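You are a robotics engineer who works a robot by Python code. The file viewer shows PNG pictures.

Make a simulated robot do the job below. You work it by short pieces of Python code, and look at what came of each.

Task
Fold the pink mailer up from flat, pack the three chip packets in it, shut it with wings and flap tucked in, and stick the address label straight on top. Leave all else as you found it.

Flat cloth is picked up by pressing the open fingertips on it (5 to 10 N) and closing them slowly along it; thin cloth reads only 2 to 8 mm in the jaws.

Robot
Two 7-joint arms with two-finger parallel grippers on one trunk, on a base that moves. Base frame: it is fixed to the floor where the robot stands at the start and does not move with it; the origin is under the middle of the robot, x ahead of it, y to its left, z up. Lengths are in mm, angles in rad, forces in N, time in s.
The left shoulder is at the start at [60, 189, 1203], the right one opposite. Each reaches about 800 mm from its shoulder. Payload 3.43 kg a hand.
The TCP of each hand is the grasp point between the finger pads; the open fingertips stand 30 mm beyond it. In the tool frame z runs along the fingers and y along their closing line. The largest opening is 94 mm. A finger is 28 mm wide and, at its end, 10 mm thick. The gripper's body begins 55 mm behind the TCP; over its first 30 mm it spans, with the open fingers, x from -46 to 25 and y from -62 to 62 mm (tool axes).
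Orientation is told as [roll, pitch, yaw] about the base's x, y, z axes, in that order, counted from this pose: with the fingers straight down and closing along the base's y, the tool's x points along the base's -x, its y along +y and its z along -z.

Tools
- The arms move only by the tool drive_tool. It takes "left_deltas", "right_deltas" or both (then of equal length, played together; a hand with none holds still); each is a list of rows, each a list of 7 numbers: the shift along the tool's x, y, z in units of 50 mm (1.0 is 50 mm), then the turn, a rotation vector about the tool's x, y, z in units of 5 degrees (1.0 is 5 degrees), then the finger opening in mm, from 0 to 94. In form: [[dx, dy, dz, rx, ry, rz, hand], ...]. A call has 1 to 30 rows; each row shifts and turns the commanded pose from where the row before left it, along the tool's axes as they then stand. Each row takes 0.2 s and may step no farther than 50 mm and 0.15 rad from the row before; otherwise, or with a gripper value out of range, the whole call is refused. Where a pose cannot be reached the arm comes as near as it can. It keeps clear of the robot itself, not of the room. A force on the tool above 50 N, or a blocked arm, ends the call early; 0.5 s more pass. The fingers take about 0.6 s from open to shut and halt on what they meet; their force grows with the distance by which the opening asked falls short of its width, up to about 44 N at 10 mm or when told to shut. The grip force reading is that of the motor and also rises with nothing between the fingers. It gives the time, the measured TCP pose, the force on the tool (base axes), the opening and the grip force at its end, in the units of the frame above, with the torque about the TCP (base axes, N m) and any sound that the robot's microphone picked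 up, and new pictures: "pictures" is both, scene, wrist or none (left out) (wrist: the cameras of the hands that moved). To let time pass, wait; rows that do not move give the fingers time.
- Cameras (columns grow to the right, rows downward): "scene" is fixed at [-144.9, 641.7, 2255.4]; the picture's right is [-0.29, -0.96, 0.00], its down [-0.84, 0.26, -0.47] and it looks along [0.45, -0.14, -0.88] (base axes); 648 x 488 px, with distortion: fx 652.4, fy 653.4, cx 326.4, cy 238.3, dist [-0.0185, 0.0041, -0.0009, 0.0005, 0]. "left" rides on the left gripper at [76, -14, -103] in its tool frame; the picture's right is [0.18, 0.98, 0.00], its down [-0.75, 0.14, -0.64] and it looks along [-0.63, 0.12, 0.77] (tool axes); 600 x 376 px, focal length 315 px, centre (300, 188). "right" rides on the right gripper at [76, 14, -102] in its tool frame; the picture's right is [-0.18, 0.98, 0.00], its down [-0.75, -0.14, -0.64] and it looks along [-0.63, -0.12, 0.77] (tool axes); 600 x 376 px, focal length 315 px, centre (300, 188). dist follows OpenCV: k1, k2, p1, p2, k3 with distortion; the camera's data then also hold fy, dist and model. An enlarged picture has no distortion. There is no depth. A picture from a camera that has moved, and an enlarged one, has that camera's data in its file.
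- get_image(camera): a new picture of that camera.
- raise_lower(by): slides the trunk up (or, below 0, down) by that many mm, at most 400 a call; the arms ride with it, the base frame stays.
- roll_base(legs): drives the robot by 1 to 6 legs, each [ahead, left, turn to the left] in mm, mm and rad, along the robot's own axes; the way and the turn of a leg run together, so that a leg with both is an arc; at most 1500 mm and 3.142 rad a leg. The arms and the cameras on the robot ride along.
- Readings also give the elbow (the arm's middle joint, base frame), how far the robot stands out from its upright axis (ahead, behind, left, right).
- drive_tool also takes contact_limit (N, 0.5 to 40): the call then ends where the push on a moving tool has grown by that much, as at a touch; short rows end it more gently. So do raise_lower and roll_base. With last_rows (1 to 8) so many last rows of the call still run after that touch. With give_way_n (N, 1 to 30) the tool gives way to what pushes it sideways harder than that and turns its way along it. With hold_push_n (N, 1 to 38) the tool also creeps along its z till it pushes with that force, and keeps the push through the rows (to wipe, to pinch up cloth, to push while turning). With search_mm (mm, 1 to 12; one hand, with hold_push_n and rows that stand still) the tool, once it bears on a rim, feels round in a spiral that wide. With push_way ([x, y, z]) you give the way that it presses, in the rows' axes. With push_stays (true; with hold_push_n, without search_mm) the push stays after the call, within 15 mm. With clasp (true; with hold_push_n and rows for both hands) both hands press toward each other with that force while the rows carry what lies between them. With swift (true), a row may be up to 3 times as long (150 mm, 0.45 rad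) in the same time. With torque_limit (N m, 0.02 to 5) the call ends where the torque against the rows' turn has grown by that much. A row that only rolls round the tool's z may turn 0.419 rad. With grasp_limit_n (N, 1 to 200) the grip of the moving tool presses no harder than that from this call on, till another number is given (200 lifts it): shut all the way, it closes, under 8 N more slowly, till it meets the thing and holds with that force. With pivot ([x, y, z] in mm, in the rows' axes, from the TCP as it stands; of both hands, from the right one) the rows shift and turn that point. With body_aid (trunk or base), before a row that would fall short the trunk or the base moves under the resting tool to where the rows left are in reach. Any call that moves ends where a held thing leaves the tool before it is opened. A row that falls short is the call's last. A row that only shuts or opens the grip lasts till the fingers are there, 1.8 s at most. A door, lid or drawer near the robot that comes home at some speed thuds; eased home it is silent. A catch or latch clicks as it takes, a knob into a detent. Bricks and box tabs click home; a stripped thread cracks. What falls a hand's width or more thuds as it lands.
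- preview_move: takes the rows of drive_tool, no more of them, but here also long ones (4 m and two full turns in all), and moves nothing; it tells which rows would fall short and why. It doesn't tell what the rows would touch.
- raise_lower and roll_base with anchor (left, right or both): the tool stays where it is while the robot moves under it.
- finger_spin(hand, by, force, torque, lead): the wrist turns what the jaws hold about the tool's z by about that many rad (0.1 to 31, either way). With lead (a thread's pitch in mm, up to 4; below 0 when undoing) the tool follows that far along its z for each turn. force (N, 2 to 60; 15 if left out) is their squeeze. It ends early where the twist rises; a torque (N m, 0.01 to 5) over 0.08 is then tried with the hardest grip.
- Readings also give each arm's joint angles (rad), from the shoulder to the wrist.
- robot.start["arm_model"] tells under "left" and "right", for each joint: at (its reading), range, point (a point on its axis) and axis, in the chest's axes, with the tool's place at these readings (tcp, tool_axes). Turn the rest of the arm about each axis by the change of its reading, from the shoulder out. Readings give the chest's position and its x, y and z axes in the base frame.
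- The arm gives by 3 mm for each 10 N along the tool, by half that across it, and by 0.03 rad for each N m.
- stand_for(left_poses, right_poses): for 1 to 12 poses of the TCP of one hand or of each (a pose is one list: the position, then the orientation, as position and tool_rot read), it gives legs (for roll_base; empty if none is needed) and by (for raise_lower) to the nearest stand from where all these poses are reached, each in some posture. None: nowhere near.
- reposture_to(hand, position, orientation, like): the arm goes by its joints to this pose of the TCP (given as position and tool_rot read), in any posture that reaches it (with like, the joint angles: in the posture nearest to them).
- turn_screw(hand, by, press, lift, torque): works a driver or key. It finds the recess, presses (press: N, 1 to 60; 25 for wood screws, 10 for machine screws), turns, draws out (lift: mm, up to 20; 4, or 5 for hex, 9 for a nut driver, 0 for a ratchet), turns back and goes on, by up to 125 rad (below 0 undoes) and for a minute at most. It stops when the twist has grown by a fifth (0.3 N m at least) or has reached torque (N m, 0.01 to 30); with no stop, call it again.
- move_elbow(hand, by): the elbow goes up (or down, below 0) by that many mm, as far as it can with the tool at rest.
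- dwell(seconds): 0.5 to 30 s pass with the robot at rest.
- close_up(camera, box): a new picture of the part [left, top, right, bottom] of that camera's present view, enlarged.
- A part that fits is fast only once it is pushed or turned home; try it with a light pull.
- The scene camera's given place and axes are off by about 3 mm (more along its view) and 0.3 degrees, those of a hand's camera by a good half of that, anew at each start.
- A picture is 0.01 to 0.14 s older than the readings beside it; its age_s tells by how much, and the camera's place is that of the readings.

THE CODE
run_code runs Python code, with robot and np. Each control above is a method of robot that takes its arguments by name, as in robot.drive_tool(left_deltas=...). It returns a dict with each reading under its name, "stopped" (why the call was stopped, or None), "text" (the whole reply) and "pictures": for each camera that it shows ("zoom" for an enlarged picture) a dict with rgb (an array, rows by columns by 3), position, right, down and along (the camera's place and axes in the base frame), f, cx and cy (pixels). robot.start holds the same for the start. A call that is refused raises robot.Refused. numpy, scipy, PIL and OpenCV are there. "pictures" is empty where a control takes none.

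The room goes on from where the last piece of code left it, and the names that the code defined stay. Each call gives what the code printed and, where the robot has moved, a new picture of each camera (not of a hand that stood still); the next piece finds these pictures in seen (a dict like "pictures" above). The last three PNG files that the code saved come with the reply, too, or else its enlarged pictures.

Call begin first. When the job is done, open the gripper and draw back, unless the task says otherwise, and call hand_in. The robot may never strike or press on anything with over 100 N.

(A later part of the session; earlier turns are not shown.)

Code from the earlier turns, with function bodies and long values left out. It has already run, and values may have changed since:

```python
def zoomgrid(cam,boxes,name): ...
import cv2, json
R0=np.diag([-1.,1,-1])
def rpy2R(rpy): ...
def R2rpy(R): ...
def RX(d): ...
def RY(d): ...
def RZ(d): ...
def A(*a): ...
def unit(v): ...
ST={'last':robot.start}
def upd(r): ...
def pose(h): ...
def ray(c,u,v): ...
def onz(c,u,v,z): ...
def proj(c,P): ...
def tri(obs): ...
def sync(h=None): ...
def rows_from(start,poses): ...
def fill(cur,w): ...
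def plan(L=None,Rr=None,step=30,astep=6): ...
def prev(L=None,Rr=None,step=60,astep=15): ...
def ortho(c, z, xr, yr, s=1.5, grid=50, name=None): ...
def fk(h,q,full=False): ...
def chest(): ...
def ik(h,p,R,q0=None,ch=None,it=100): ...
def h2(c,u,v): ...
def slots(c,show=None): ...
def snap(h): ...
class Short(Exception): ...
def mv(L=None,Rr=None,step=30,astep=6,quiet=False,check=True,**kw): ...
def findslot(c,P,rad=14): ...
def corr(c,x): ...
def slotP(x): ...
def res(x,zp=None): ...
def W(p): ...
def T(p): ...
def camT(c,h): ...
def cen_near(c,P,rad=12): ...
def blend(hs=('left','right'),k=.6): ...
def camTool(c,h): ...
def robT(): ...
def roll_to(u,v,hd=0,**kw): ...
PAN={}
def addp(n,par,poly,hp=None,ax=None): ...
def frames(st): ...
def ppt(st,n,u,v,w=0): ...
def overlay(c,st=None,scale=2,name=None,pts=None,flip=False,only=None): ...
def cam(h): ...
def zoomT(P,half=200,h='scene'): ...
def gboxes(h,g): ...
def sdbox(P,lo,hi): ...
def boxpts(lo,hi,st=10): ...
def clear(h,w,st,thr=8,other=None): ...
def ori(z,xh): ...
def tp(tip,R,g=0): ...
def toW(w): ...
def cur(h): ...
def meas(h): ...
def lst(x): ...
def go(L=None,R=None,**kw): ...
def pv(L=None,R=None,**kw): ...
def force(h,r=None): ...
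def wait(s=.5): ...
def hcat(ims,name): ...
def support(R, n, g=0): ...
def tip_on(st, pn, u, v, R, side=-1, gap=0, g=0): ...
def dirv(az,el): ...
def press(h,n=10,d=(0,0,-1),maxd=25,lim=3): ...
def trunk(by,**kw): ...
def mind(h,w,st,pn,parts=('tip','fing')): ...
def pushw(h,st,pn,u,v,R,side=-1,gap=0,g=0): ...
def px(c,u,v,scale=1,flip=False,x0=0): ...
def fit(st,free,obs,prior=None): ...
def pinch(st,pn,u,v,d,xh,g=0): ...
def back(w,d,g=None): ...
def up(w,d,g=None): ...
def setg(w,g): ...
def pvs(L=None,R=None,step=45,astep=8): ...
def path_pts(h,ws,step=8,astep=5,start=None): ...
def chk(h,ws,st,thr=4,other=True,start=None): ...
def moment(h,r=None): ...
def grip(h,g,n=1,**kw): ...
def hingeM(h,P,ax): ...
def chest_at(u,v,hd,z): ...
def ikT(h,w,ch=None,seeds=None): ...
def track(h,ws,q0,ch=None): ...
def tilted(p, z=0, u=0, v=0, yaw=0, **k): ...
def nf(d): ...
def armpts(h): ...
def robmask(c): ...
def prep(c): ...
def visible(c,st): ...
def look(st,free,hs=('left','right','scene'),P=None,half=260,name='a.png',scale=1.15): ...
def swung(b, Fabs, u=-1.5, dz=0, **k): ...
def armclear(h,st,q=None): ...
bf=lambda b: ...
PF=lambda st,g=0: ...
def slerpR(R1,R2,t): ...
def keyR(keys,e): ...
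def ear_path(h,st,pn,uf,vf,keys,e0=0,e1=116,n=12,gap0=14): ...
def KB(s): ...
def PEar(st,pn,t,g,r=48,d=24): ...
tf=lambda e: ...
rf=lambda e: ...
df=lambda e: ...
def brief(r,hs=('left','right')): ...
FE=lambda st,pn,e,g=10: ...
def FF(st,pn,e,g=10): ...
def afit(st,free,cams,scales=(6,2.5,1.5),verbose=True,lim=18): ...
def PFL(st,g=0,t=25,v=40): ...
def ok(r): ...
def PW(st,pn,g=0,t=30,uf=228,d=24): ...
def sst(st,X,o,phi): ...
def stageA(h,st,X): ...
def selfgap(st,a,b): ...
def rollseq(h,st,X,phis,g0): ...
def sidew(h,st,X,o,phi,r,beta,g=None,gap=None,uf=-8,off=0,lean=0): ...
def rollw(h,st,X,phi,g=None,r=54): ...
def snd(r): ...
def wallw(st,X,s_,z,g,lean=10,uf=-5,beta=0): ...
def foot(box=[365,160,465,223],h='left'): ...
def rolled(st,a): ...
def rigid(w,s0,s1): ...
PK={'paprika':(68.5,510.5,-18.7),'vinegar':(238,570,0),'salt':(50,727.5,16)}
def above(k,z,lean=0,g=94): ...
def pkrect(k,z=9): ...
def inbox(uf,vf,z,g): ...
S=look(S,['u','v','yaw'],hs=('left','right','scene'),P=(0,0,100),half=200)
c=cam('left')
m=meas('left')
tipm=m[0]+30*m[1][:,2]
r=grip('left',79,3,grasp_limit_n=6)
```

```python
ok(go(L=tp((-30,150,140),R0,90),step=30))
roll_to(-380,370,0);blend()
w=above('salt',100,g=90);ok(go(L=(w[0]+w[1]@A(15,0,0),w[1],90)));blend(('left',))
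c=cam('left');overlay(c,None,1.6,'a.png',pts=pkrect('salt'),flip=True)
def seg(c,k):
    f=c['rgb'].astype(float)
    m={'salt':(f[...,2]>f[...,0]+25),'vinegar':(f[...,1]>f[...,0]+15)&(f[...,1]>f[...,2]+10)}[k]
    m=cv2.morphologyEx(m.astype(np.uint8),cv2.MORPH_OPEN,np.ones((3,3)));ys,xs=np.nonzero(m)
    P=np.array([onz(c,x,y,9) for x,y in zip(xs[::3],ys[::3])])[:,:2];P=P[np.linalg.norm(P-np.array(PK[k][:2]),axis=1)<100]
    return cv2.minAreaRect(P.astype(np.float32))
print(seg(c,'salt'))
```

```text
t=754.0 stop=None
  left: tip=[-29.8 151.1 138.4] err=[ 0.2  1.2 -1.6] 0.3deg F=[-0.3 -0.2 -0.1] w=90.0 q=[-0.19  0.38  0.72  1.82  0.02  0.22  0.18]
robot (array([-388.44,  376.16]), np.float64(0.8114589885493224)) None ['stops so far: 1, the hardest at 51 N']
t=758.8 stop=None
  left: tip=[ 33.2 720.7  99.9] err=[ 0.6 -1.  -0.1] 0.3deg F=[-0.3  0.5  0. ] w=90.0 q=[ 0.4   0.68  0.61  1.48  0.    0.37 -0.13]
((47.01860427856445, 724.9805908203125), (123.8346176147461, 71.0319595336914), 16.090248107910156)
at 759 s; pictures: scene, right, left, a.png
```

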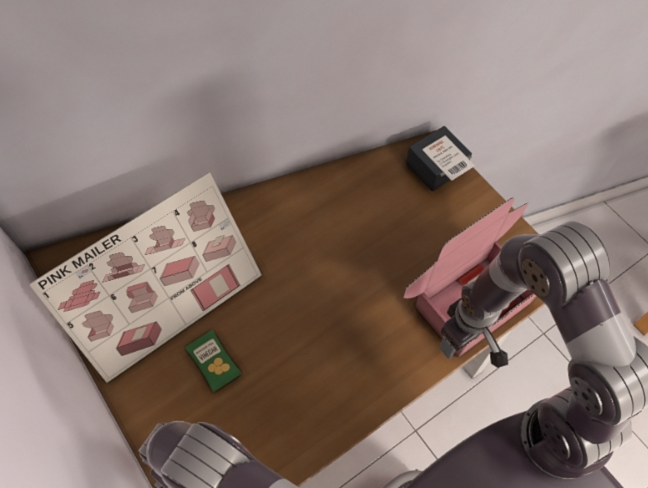

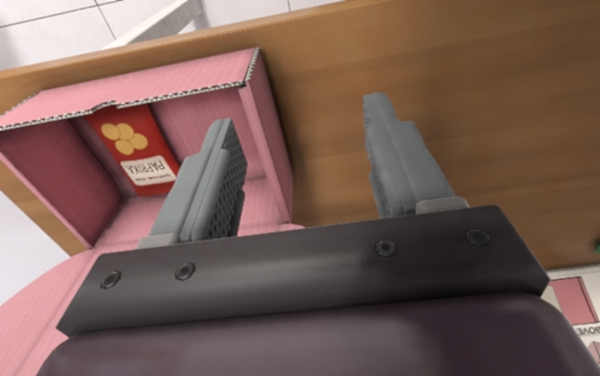

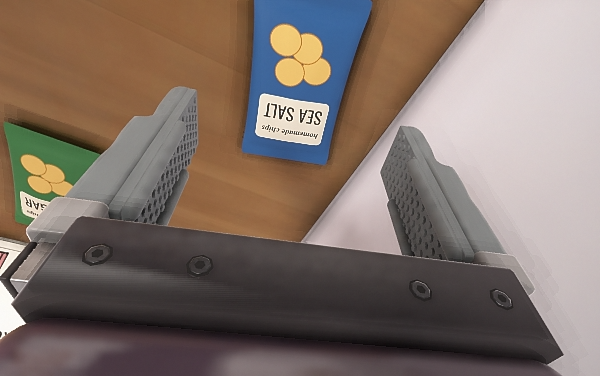

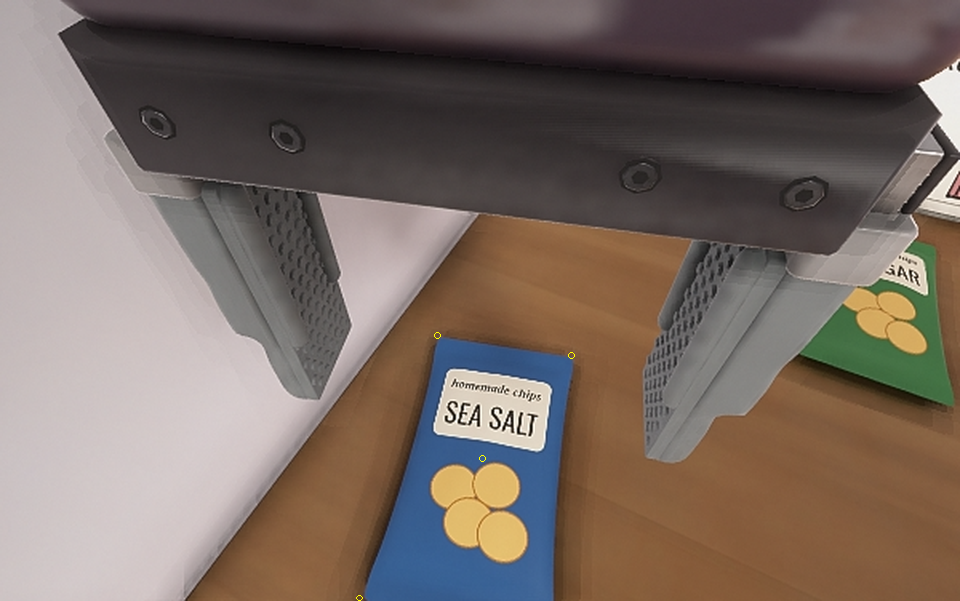

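```python
PK['salt']=(47,725,16.1)
ok(go(L=[above('salt',50,g=88),above('salt',4.5,g=88)],step=8,contact_limit=5))
r=grip('left',0,3,grasp_limit_n=6);wait(1.5);print(ST['last']['left_width'],ST['last']['left_grip_force'],snd(r))
ok(go(L=up(cur('left'),50),step=8));ok(go(L=[tp((20,650,128),RZ(8)@R0,0),tp((-10,520,128),R0,0)],step=20));print(ST['last']['left_width'])
roll_to(-395,20,0);blend()
ok(go(L=inbox(-5,46,120,0),step=20));blend(('left',))
S=look(S,['u','v','yaw'],hs=('left','right','scene'),P=(0,0,100),half=200);print(ST['last']['left_width'])
```

```text
t=763.6 stop=None
  left: tip=[ 46.3 724.7   3.8] err=[-0.6 -0.3 -0.7] 0.2deg F=[-0.   0.6  0. ] w=87.2 q=[ 0.39  1.    0.6   1.25 -0.01  0.3  -0.12]
t=765.6 stop=None
  left: tip=[ 46.2 724.6   3.8] err=[-0.8 -0.4 -0.7] 0.0deg F=[-0.1 -0.2 -0. ] w=70.2 q=[ 0.39  0.99  0.6   1.25 -0.    0.3  -0.12]
70.2 7.6 []
t=768.9 stop=None
  left: tip=[ 45.8 726.   53.9] err=[-1.2  1.  -0.6] 0.1deg F=[0.1 0.1 0. ] w=70.2 q=[ 0.39  0.83  0.6   1.36 -0.    0.34 -0.12]
t=772.1 stop=None
  left: tip=[ -9.9 517.7 126.6] err=[ 0.1 -2.4 -1.4] 0.2deg F=[-0.1  0.3  0.3] w=70.2 q=[-0.16  0.43  0.72  1.77 -0.02  0.22  0.17]
70.2
robot (array([-393.162,   18.086]), np.float64(-0.39175238122540534)) None ['stops so far: 1, the hardest at 51 N']
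t=777.0 stop=None
  left: tip=[ -2.9  50.3 121.4] err=[0.3 0.5 1.4] 0.3deg F=[-0.5 -0.5  0.2] w=70.2 q=[-0.43  0.54  0.66  1.62  0.    0.32  0.44]
{'u': 2.1, 'v': 4.5, 'yaw': 0.5} inl 0.82 920
70.2
at 777 s; pictures: scene, right, left, a.png, scene_a.png
```

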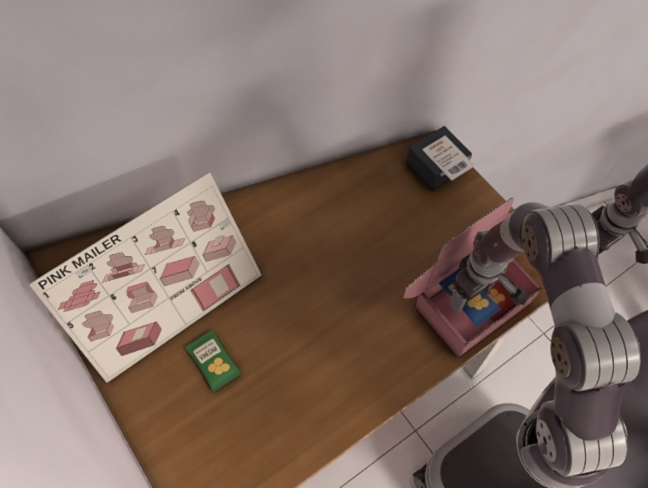

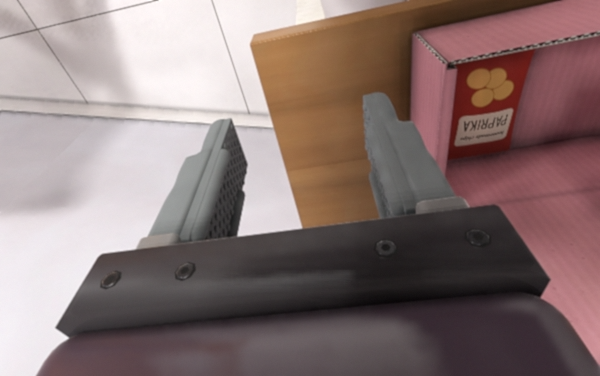

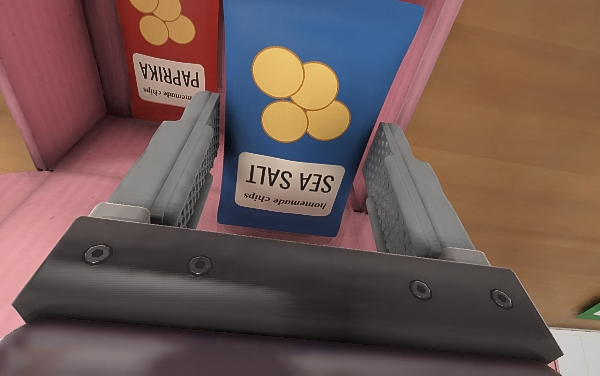

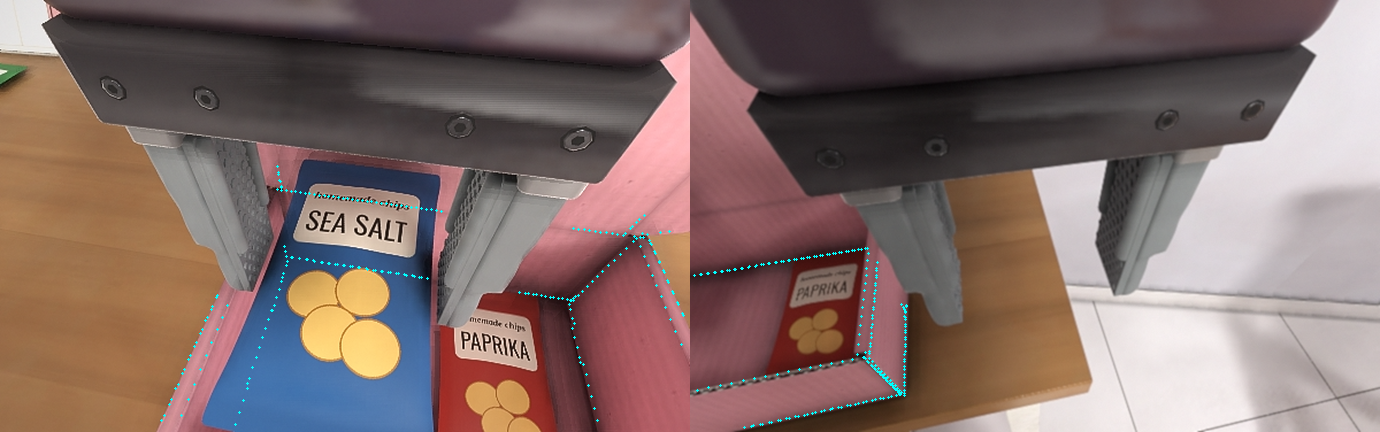

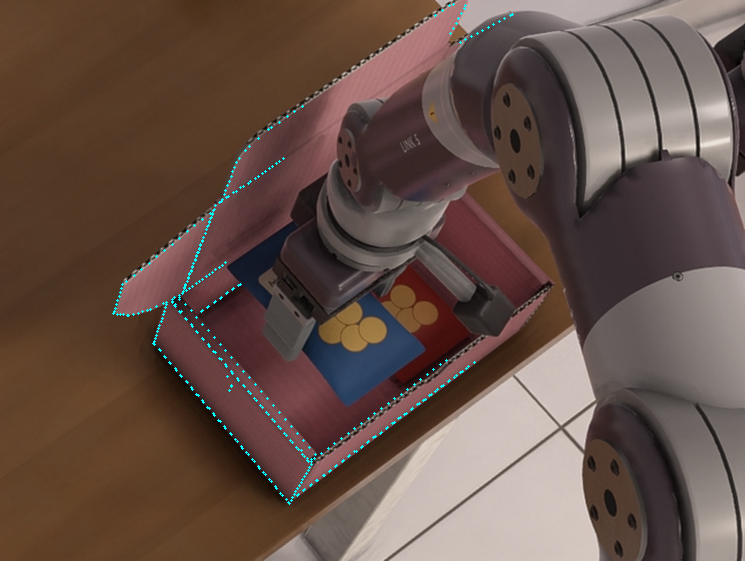

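```python
ok(go(L=[inbox(1,45,110,0),inbox(1,45,60,0),inbox(4,45,30,0)],step=8,contact_limit=4))
r=go(L=[inbox(4,45,7.5,0)],step=3,contact_limit=3)
r=grip('left',77,3,grasp_limit_n=6);print(snd(r))
ok(go(L=[up(cur('left'),30),inbox(-5,45,125,77)],step=10,contact_limit=4))
ca=cam('left')
ok(go(L=tp((-50,150,140),R0,90),R=tp((-125,-200,170),R0,60),step=30))
roll_to(-335,385,0);blend()
w=above('vinegar',90,g=90);ok(go(L=(w[0]+w[1]@A(15,0,0),w[1],90)));blend(('left',))
c=cam('left');hcat([overlay(ca,None,1.2,flip=True),overlay(c,None,1.2,pts=pkrect('vinegar'),flip=True)],'a.png');print(seg(c,'vinegar'))
```

```text
t=781.2 stop=None
  left: tip=[ 5.6 50.1 30.5] err=[-0.2  0.6  0.5] 0.1deg F=[-0.3  0.5 -0.2] w=70.2 q=[-0.43  0.83  0.68  1.41  0.01  0.22  0.44]
t=783.7 stop=stopped in row 8 (left hand): the force on the tool changed by as much as was asked; the commanded pose now lies on the row's line, as far along as the tool got
  left: tip=[ 7.4 49.1  8.8] err=[ 1.6 -0.4  1.3] 0.2deg F=[-0.3 -0.1 -0.1] w=70.2 q=[-0.42  0.9   0.68  1.36  0.01  0.19  0.43]
t=784.6 stop=None
  left: tip=[ 6.1 50.7  8.1] err=[-1.3  1.6 -0.7] 0.1deg F=[-0.3 -0.1  0. ] w=77.3 q=[-0.42  0.9   0.68  1.36  0.01  0.19  0.43]
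[]
t=789.8 stop=None
  left: tip=[ -4.6  50.3 124.5] err=[-1.3  0.9 -0.5] 0.1deg F=[-0.8 -0.4  0. ] w=77.3 q=[-0.44  0.52  0.66  1.63  0.    0.32  0.45]
t=791.1 stop=None
  left: tip=[-53.2 151.1 137.1] err=[-3.1  1.2 -2.9] 0.3deg F=[-0.1  0.1 -0.3] w=90.4 q=[-0.18  0.32  0.77  1.9   0.03  0.16  0.16]
  right: tip=[-127.1 -198.2  170.2] err=[-2.   1.7  0.2] 0.3deg F=[-0.2  0.7 -0.5] w=60.1 q=[ 0.13  0.06  0.82  2.19  0.05  0.08 -0.18]
robot (array([-337.733,  384.859]), np.float64(-0.7928228378169813)) None ['stops so far: 1, the hardest at 51 N']
t=796.0 stop=None
  left: tip=[219.4 566.   91.7] err=[-0.5 -2.5  1.7] 0.2deg F=[ 0.7 -0.8  0.5] w=90.4 q=[-0.01  1.    0.4   1.08  0.    0.66  0.01]
((236.09458923339844, 569.9705200195312), (123.7217788696289, 71.10987854003906), 0.2586827576160431)
at 796 s; pictures: scene, right, left, a.png
```

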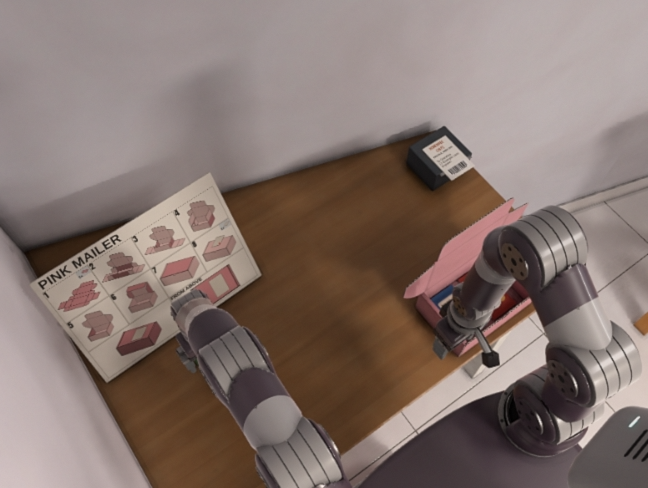

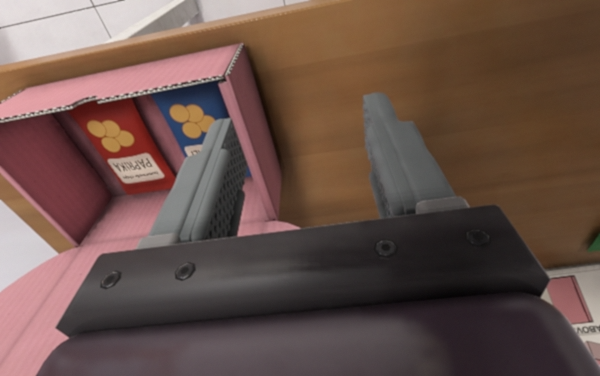

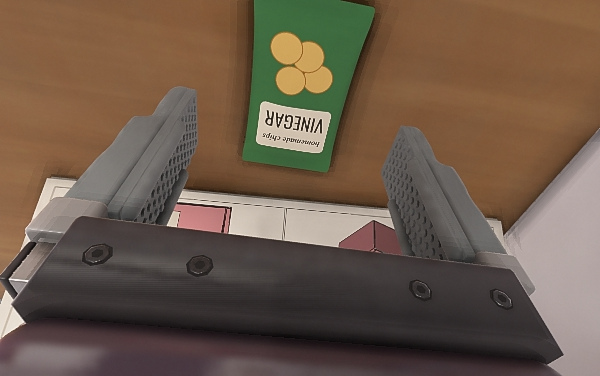

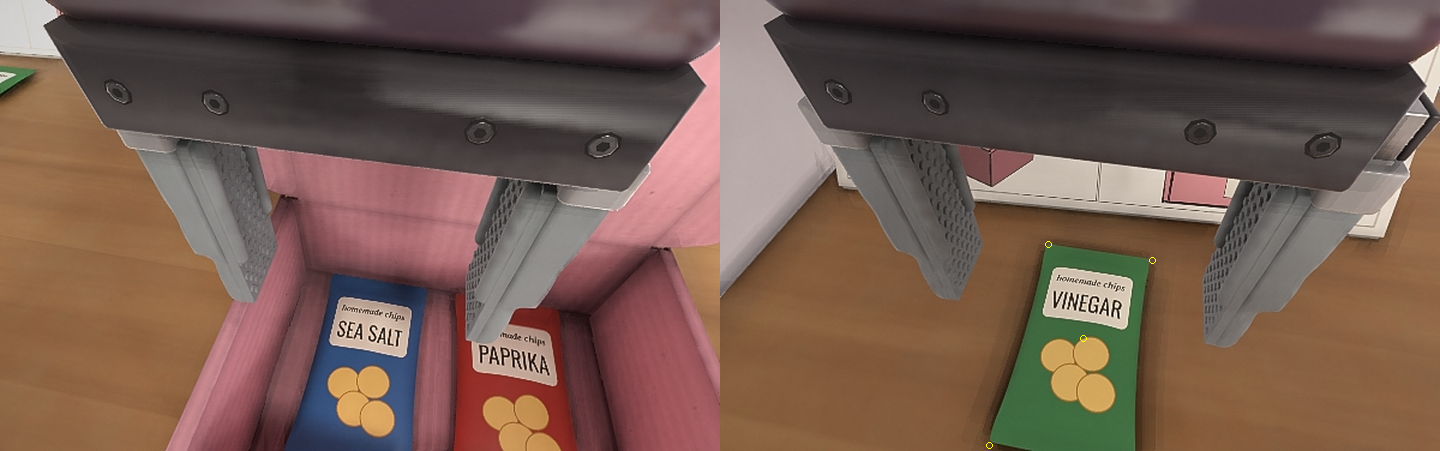

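```python
PK['vinegar']=(236,570,0.3)
ok(go(L=[above('vinegar',50,g=88),above('vinegar',5,g=88)],step=8,contact_limit=5))
r=grip('left',0,3,grasp_limit_n=6);wait(1.5);print(ST['last']['left_width'],ST['last']['left_grip_force'],snd(r))
ok(go(L=up(cur('left'),50),step=8));ok(go(L=[tp((150,560,128),R0,0),tp((-10,520,128),R0,0)],step=20));print(ST['last']['left_width'])
roll_to(-395,20,0);blend()
ok(go(L=inbox(-5,0,120,0),step=20));blend(('left',))
S=look(S,['u','v','yaw'],hs=('left','right','scene'),P=(0,0,100),half=200);print(ST['last']['left_width'])
```

```text
t=799.9 stop=None
  left: tip=[235.4 571.5   3.6] err=[-0.5  1.6 -1.4] 0.2deg F=[-0.1 -0.5  0.6] w=88.2 q=[0.   1.34 0.31 0.82 0.   0.68 0.01]
t=801.9 stop=None
  left: tip=[235.5 571.4   3.5] err=[-0.5  1.4 -1.5] 0.1deg F=[ 0.2 -0.  -0. ] w=70.6 q=[0.   1.33 0.32 0.82 0.   0.67 0.01]
70.6 5.8 []
t=805.1 stop=None
  left: tip=[235.1 571.2  53.3] err=[-0.9  1.2 -1.7] 0.1deg F=[-0.6 -0.5  0.8] w=70.6 q=[0.   1.16 0.35 0.94 0.   0.69 0.01]
t=808.5 stop=None
  left: tip=[-10.  520.7 127.8] err=[-0.1  0.6 -0.2] 0.3deg F=[0.6 0.9 0.2] w=70.6 q=[-0.19  0.3   0.82  1.92 -0.01  0.09  0.21]
70.6
robot (array([-388.506,   30.554]), np.float64(0.8114589885493224)) None ['stops so far: 1, the hardest at 51 N']
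t=813.7 stop=None
  left: tip=[ -3.1   3.9 120.8] err=[-0.4 -0.6  0.8] 0.5deg F=[-0.4  0.6 -0.9] w=70.6 q=[-0.59  0.6   0.62  1.52 -0.01  0.4   0.6 ]
{'u': 1.7, 'v': 4.0, 'yaw': 0.2} inl 0.85 955
70.6
at 814 s; pictures: scene, right, left, a.png, scene_a.png
```

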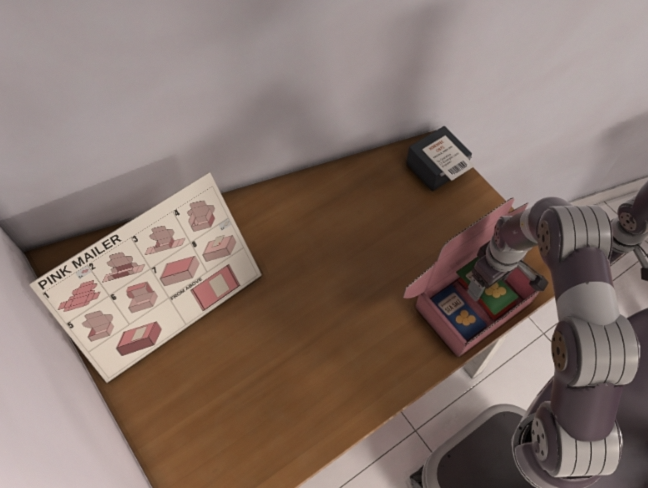

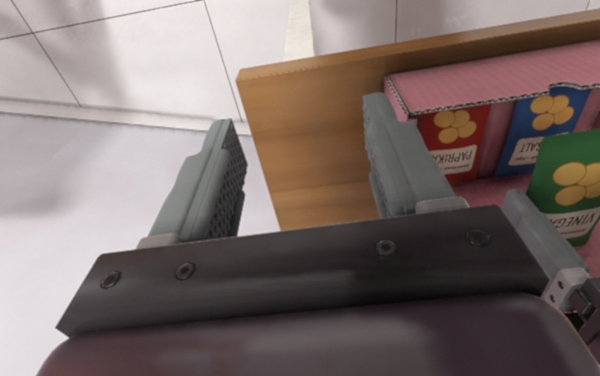

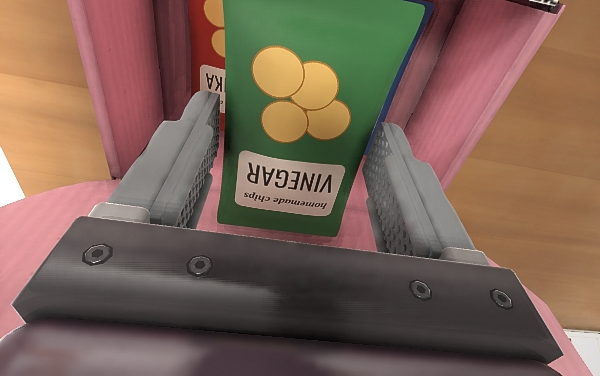

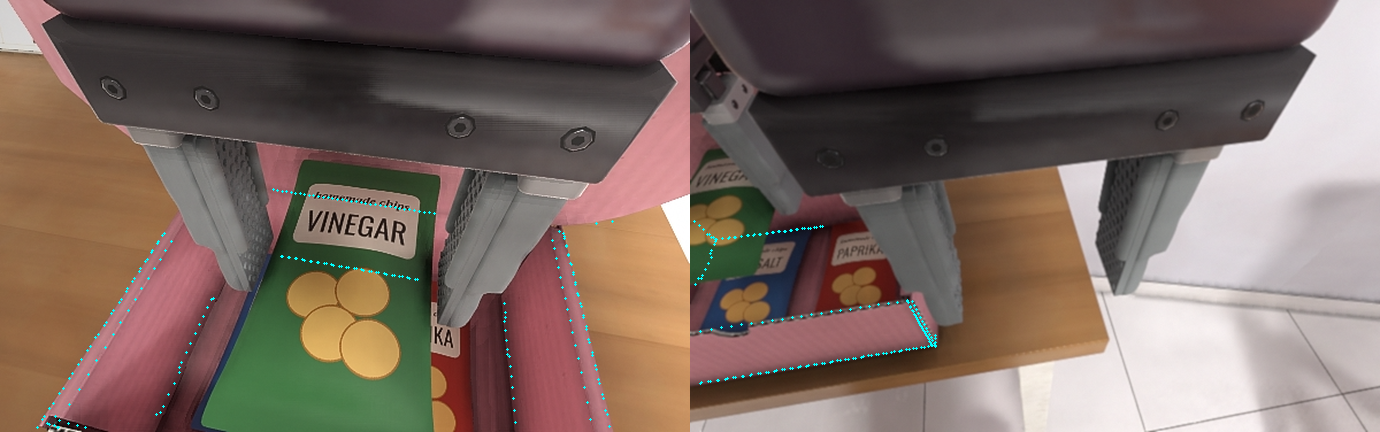

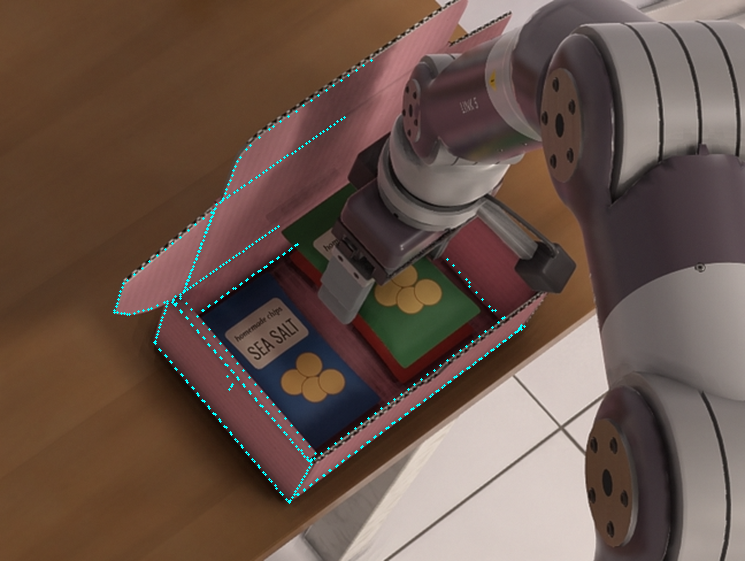

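```python
r=go(L=[inbox(1,0,110,0),inbox(1,0,60,0),inbox(4,0,35,0)],step=8,contact_limit=4)
print(ok(r), force('left'))
print(meas('left'))
```

```text
t=817.5 stop=None
  left: tip=[ 6.4  4.  36.2] err=[ 0.7 -0.1  1.2] 0.4deg F=[ 0.7  0.4 -0.1] w=70.6 q=[-0.57  0.87  0.64  1.33 -0.01  0.3   0.57]
None [ 0.663  0.412 -0.1  ]
(array([ 6.356,  3.956, 66.2  ]), array([[-1.   ,  0.003,  0.002],
       [ 0.003,  1.   ,  0.003],
       [-0.002,  0.003, -1.   ]]), 70.6)
at 818 s; pictures: scene, left
```

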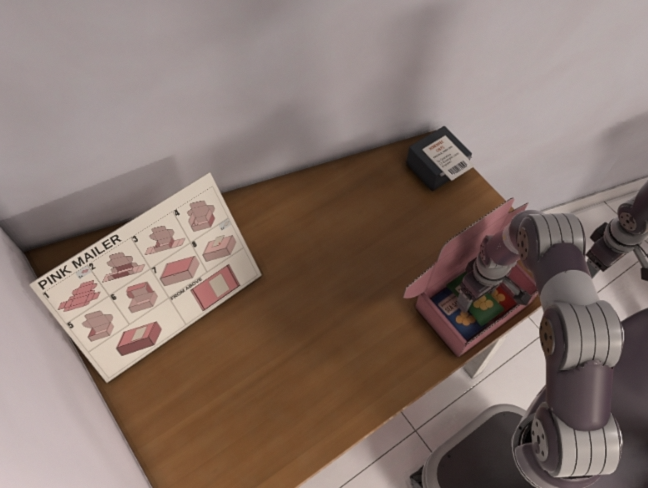

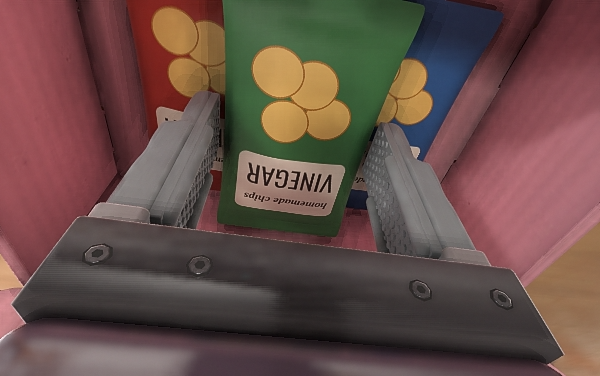

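```python
r=go(L=[inbox(4,0,20,0)],step=3,contact_limit=3)
print(ok(r), force('left'))
print(meas('left')[0])
```

```text
t=818.9 stop=None
  left: tip=[ 6.2  4.9 20.2] err=[0.4 0.8 0.2] 0.4deg F=[ 0.3 -0.4  0.3] w=70.6 q=[-0.57  0.92  0.64  1.3  -0.01  0.29  0.57]
None [ 0.285 -0.411  0.3  ]
[ 6.102  4.778 50.2  ]
at 819 s; pictures: scene, left
```

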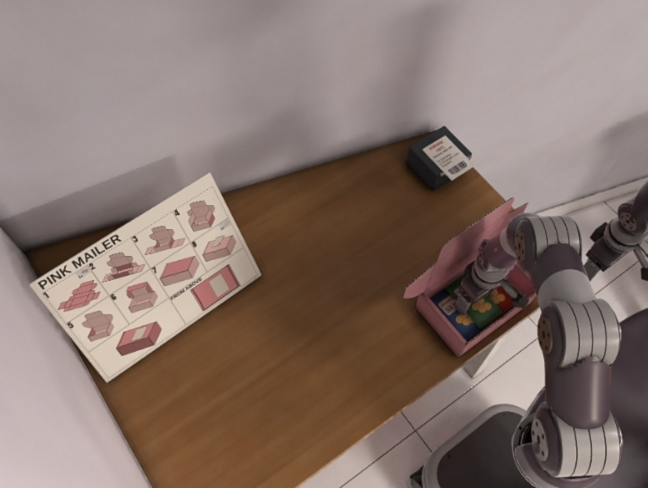

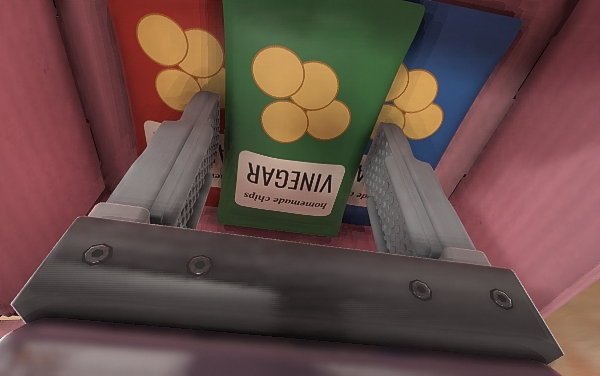

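```python
r=go(L=[inbox(4,0,17.5,0)],step=1.5,contact_limit=1.5)
print(ok(r), force('left'))
print(meas('left')[0])
r=grip('left',79,3)
r=go(L=[up(cur('left'),40,79)],step=10)
r=go(L=[inbox(-5,0,125,79)],step=15,grasp_limit_n=200)
print(ok(r), snd(r))
```

```text
t=820.0 stop=stopped in row 2 (left hand): the force on the tool changed by as much as was asked; the commanded pose now lies on the row's line, as far along as the tool got
  left: tip=[ 7.2  5.5 19.5] err=[1.4 1.4 2. ] 0.4deg F=[-0.8 -0.1  0. ] w=70.6 q=[-0.57  0.92  0.64  1.3  -0.01  0.29  0.57]
Traceback (most recent call last):
  File "code117", line 2, in <module>
    print(ok(r), force('left'))
          ~~^^^
  File "code76", line 2, in ok
    def ok(r): assert not (r['stopped'] or 'out of reach' in r['text']),'stopped'
                      ^^^^^^^^^^^^^^^^^^^^^^^^^^^^^^^^^^^^^^^^^^^^^^^^^
AssertionError: stopped
at 820 s; pictures: scene
```

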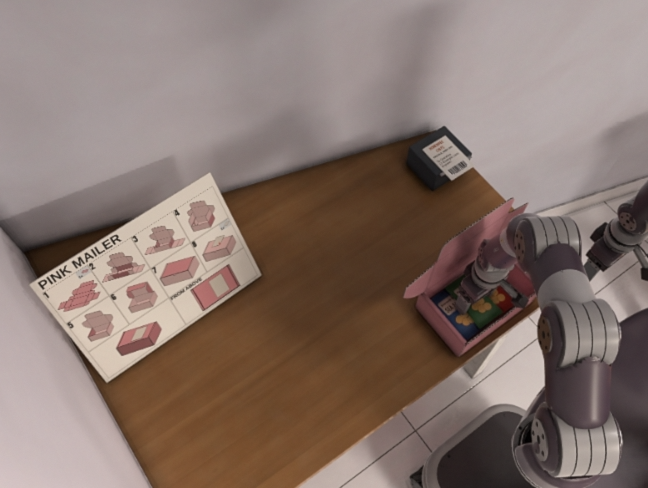

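```python
r=grip('left',79,3)
r=go(L=[up(cur('left'),40,79)],step=10)
r=go(L=[inbox(-5,0,125,79)],step=15,grasp_limit_n=200)
print(snd(r))
import inspect
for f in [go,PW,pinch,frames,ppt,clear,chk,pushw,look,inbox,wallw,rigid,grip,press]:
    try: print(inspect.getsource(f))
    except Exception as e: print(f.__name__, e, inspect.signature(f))
print(PAN)
```

```text
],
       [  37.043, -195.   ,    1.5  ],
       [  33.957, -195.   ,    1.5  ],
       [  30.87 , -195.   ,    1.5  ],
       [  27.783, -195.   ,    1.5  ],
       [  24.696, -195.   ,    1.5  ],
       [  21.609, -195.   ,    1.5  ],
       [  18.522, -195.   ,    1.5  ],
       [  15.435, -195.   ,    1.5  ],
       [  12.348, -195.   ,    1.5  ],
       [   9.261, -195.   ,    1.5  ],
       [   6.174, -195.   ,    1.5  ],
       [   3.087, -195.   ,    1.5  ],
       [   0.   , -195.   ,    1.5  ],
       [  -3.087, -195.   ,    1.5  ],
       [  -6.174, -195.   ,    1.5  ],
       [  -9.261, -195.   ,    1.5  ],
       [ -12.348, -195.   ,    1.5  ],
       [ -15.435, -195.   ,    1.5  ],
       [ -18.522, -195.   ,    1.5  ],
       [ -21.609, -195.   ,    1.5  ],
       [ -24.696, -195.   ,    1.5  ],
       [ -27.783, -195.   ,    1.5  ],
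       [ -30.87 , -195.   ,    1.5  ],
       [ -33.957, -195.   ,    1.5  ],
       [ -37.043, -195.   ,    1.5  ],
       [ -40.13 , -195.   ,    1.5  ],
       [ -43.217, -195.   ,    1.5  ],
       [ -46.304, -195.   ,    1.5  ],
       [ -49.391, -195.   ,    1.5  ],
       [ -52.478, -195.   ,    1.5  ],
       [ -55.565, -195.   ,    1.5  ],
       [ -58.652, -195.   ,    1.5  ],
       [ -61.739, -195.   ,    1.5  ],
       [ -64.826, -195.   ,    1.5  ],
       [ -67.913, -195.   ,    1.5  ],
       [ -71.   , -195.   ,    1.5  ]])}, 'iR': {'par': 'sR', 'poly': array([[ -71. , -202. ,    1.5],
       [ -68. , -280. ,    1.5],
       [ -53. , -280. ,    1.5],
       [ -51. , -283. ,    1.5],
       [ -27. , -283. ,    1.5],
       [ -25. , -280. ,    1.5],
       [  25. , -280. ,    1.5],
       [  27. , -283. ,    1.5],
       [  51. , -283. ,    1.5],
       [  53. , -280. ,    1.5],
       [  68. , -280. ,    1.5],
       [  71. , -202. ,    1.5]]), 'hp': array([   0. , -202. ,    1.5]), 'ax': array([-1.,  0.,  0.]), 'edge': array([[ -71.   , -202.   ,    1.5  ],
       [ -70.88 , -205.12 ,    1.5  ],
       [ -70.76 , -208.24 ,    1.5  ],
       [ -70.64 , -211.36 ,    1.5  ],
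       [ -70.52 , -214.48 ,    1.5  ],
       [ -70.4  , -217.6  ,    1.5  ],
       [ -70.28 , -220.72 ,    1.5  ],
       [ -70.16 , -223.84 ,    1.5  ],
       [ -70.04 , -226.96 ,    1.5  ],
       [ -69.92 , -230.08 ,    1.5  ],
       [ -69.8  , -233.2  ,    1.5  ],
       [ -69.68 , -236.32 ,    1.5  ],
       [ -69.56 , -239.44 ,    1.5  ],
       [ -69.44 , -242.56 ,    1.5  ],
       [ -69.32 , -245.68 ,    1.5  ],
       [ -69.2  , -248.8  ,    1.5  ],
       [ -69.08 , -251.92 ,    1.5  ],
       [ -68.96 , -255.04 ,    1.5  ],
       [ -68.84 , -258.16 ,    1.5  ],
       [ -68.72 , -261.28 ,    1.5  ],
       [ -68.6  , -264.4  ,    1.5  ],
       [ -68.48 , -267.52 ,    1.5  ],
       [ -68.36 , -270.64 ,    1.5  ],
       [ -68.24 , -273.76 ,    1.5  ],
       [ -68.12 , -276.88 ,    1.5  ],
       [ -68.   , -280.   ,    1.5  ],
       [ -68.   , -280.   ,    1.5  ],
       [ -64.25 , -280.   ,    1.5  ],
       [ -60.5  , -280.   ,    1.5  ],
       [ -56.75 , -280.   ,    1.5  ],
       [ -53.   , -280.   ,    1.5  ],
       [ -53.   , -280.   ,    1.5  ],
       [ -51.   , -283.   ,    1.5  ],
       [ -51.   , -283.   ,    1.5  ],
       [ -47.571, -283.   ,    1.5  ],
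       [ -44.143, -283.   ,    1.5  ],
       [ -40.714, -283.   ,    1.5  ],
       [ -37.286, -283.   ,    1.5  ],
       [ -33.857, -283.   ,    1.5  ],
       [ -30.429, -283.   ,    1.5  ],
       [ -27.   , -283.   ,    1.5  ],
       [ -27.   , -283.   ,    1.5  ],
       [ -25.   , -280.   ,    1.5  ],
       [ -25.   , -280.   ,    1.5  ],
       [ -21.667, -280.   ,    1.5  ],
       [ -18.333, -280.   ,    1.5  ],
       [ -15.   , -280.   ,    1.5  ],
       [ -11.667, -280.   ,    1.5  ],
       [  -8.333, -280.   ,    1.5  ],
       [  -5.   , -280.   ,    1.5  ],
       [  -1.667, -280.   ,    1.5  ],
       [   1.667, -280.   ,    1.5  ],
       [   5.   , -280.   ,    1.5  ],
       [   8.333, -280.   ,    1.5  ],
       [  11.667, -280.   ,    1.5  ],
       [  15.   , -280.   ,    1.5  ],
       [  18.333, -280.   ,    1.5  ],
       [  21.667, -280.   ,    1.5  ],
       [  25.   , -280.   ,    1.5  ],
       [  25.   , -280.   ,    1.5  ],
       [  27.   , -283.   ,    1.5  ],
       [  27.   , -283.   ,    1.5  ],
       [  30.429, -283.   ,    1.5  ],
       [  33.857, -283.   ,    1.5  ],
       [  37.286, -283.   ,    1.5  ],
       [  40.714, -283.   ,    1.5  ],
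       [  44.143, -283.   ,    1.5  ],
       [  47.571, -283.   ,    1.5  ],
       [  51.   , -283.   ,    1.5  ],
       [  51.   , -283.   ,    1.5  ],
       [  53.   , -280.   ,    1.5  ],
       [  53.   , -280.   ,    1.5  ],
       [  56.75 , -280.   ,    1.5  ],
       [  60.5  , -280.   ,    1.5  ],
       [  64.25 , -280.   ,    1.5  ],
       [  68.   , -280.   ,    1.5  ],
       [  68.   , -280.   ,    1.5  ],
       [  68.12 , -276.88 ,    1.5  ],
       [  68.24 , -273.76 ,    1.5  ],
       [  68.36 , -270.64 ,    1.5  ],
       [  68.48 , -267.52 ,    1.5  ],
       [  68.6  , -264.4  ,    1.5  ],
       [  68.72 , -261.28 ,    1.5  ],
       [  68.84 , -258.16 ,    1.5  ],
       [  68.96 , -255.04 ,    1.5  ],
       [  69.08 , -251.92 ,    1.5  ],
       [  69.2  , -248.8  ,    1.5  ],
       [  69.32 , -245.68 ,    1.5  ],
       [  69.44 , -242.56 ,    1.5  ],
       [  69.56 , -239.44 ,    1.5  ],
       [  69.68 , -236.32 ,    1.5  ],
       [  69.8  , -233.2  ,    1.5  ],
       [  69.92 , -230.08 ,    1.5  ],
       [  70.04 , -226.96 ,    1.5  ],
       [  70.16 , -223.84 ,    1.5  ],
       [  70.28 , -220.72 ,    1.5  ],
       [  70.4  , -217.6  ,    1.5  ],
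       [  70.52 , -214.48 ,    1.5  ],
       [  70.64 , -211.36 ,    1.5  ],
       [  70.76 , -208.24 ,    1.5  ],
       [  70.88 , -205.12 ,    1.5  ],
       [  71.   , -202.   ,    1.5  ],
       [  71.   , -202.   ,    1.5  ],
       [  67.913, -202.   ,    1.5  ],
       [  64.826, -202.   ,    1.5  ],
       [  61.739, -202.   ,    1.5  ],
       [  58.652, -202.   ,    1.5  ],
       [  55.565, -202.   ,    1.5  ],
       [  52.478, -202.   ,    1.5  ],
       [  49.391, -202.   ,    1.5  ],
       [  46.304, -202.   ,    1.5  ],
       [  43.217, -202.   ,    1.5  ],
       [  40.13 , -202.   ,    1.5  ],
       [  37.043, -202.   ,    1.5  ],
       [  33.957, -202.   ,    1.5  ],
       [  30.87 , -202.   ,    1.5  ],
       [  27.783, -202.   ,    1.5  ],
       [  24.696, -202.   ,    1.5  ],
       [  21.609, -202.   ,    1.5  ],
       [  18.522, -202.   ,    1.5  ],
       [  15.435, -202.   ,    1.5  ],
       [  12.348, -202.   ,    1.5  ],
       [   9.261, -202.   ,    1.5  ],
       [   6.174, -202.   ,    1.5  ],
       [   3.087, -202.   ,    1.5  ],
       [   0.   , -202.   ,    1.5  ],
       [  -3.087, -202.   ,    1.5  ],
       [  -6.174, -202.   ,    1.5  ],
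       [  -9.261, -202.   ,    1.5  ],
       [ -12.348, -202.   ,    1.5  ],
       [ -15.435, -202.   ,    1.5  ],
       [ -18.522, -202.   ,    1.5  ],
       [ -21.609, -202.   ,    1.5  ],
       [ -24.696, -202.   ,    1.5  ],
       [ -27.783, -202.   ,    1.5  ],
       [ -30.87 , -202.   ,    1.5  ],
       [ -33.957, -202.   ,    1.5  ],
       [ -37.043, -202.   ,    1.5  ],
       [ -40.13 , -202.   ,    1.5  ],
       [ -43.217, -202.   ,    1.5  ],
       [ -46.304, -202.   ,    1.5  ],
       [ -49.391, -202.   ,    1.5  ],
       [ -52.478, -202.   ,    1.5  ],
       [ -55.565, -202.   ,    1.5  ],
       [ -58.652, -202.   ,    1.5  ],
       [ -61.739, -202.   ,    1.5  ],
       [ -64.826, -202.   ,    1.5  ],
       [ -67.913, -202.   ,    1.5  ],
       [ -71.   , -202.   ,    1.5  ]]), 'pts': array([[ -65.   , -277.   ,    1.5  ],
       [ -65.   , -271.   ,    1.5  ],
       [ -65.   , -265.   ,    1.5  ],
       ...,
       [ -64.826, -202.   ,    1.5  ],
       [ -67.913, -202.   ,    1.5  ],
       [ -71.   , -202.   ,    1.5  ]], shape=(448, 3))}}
at 824 s; pictures: scene, left
```

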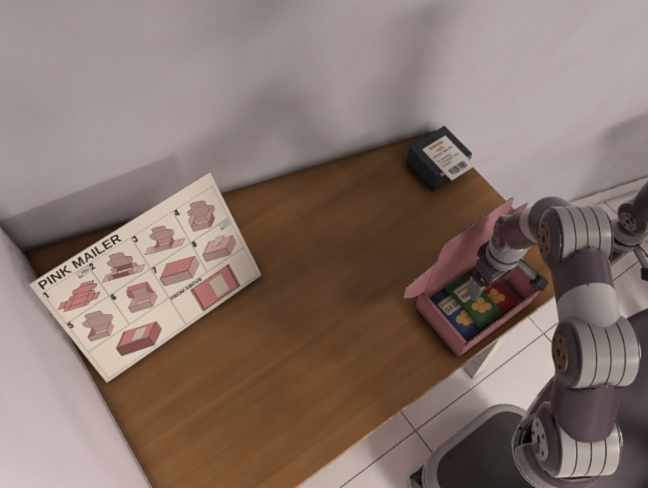

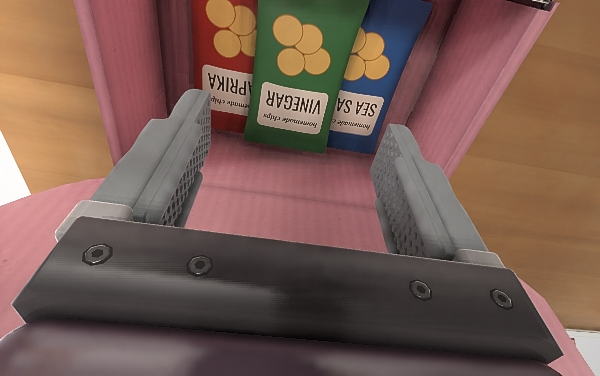

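```python
for k in ['lid','flap','wL','wR','F','B']:
    p=PAN[k]; print(k,p['par'],p['hp'],p['ax'],np.round(p['poly'][:,:2],0).tolist())
print(S)
r=robot.close_up(camera='scene',box=[25,165,270,385])
from PIL import Image
Image.fromarray(r['pictures']['zoom']['rgb']).save('card.png')
r=robot.close_up(camera='scene',box=[120,215,250,340])
Image.fromarray(r['pictures']['zoom']['rgb']).save('card2.png')
```

```text
lid B [155.    0.    1.5] [ 0. -1.  0.] [[155.0, -102.0], [299.0, -102.0], [299.0, 102.0], [155.0, 102.0]]
flap lid [299.    0.    1.5] [ 0. -1.  0.] [[299.0, -97.0], [355.0, -97.0], [369.0, -90.0], [375.0, -76.0], [375.0, 76.0], [369.0, 90.0], [355.0, 97.0], [299.0, 97.0]]
wL lid [  0.  102.    1.5] [1. 0. 0.] [[157.0, 102.0], [161.0, 118.0], [172.0, 137.0], [192.0, 157.0], [219.0, 174.0], [268.0, 174.0], [292.0, 102.0]]
wR lid [   0.  -102.     1.5] [-1.  0.  0.] [[157.0, -102.0], [161.0, -118.0], [172.0, -137.0], [192.0, -157.0], [219.0, -174.0], [268.0, -174.0], [292.0, -102.0]]
F base [-74.    0.    1.5] [0. 1. 0.] [[-74.0, -111.0], [-154.0, -111.0], [-154.0, 111.0], [-74.0, 111.0]]
B base [74.   0.   1.5] [ 0. -1.  0.] [[74.0, -111.0], [155.0, -111.0], [155.0, 111.0], [74.0, 111.0]]
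{'u': 1.7, 'v': 4.0, 'yaw': 0.2, 'F': 90.8, 'B': 91.0, 'lid': 0.1, 'eBL': 89.3, 'eFL': 91.0, 'eFR': 88.5, 'eBR': 90.5, 'wR': 0, 'pitch': 0, 'roll': 0, 'z': 0, 'oR': 88.9, 'sR': 90.0, 'iR': 90.0, 'oL': 90.3, 'sL': 90.0, 'iL': 90.0}
at 824 s; pictures: card.png, card2.png
```

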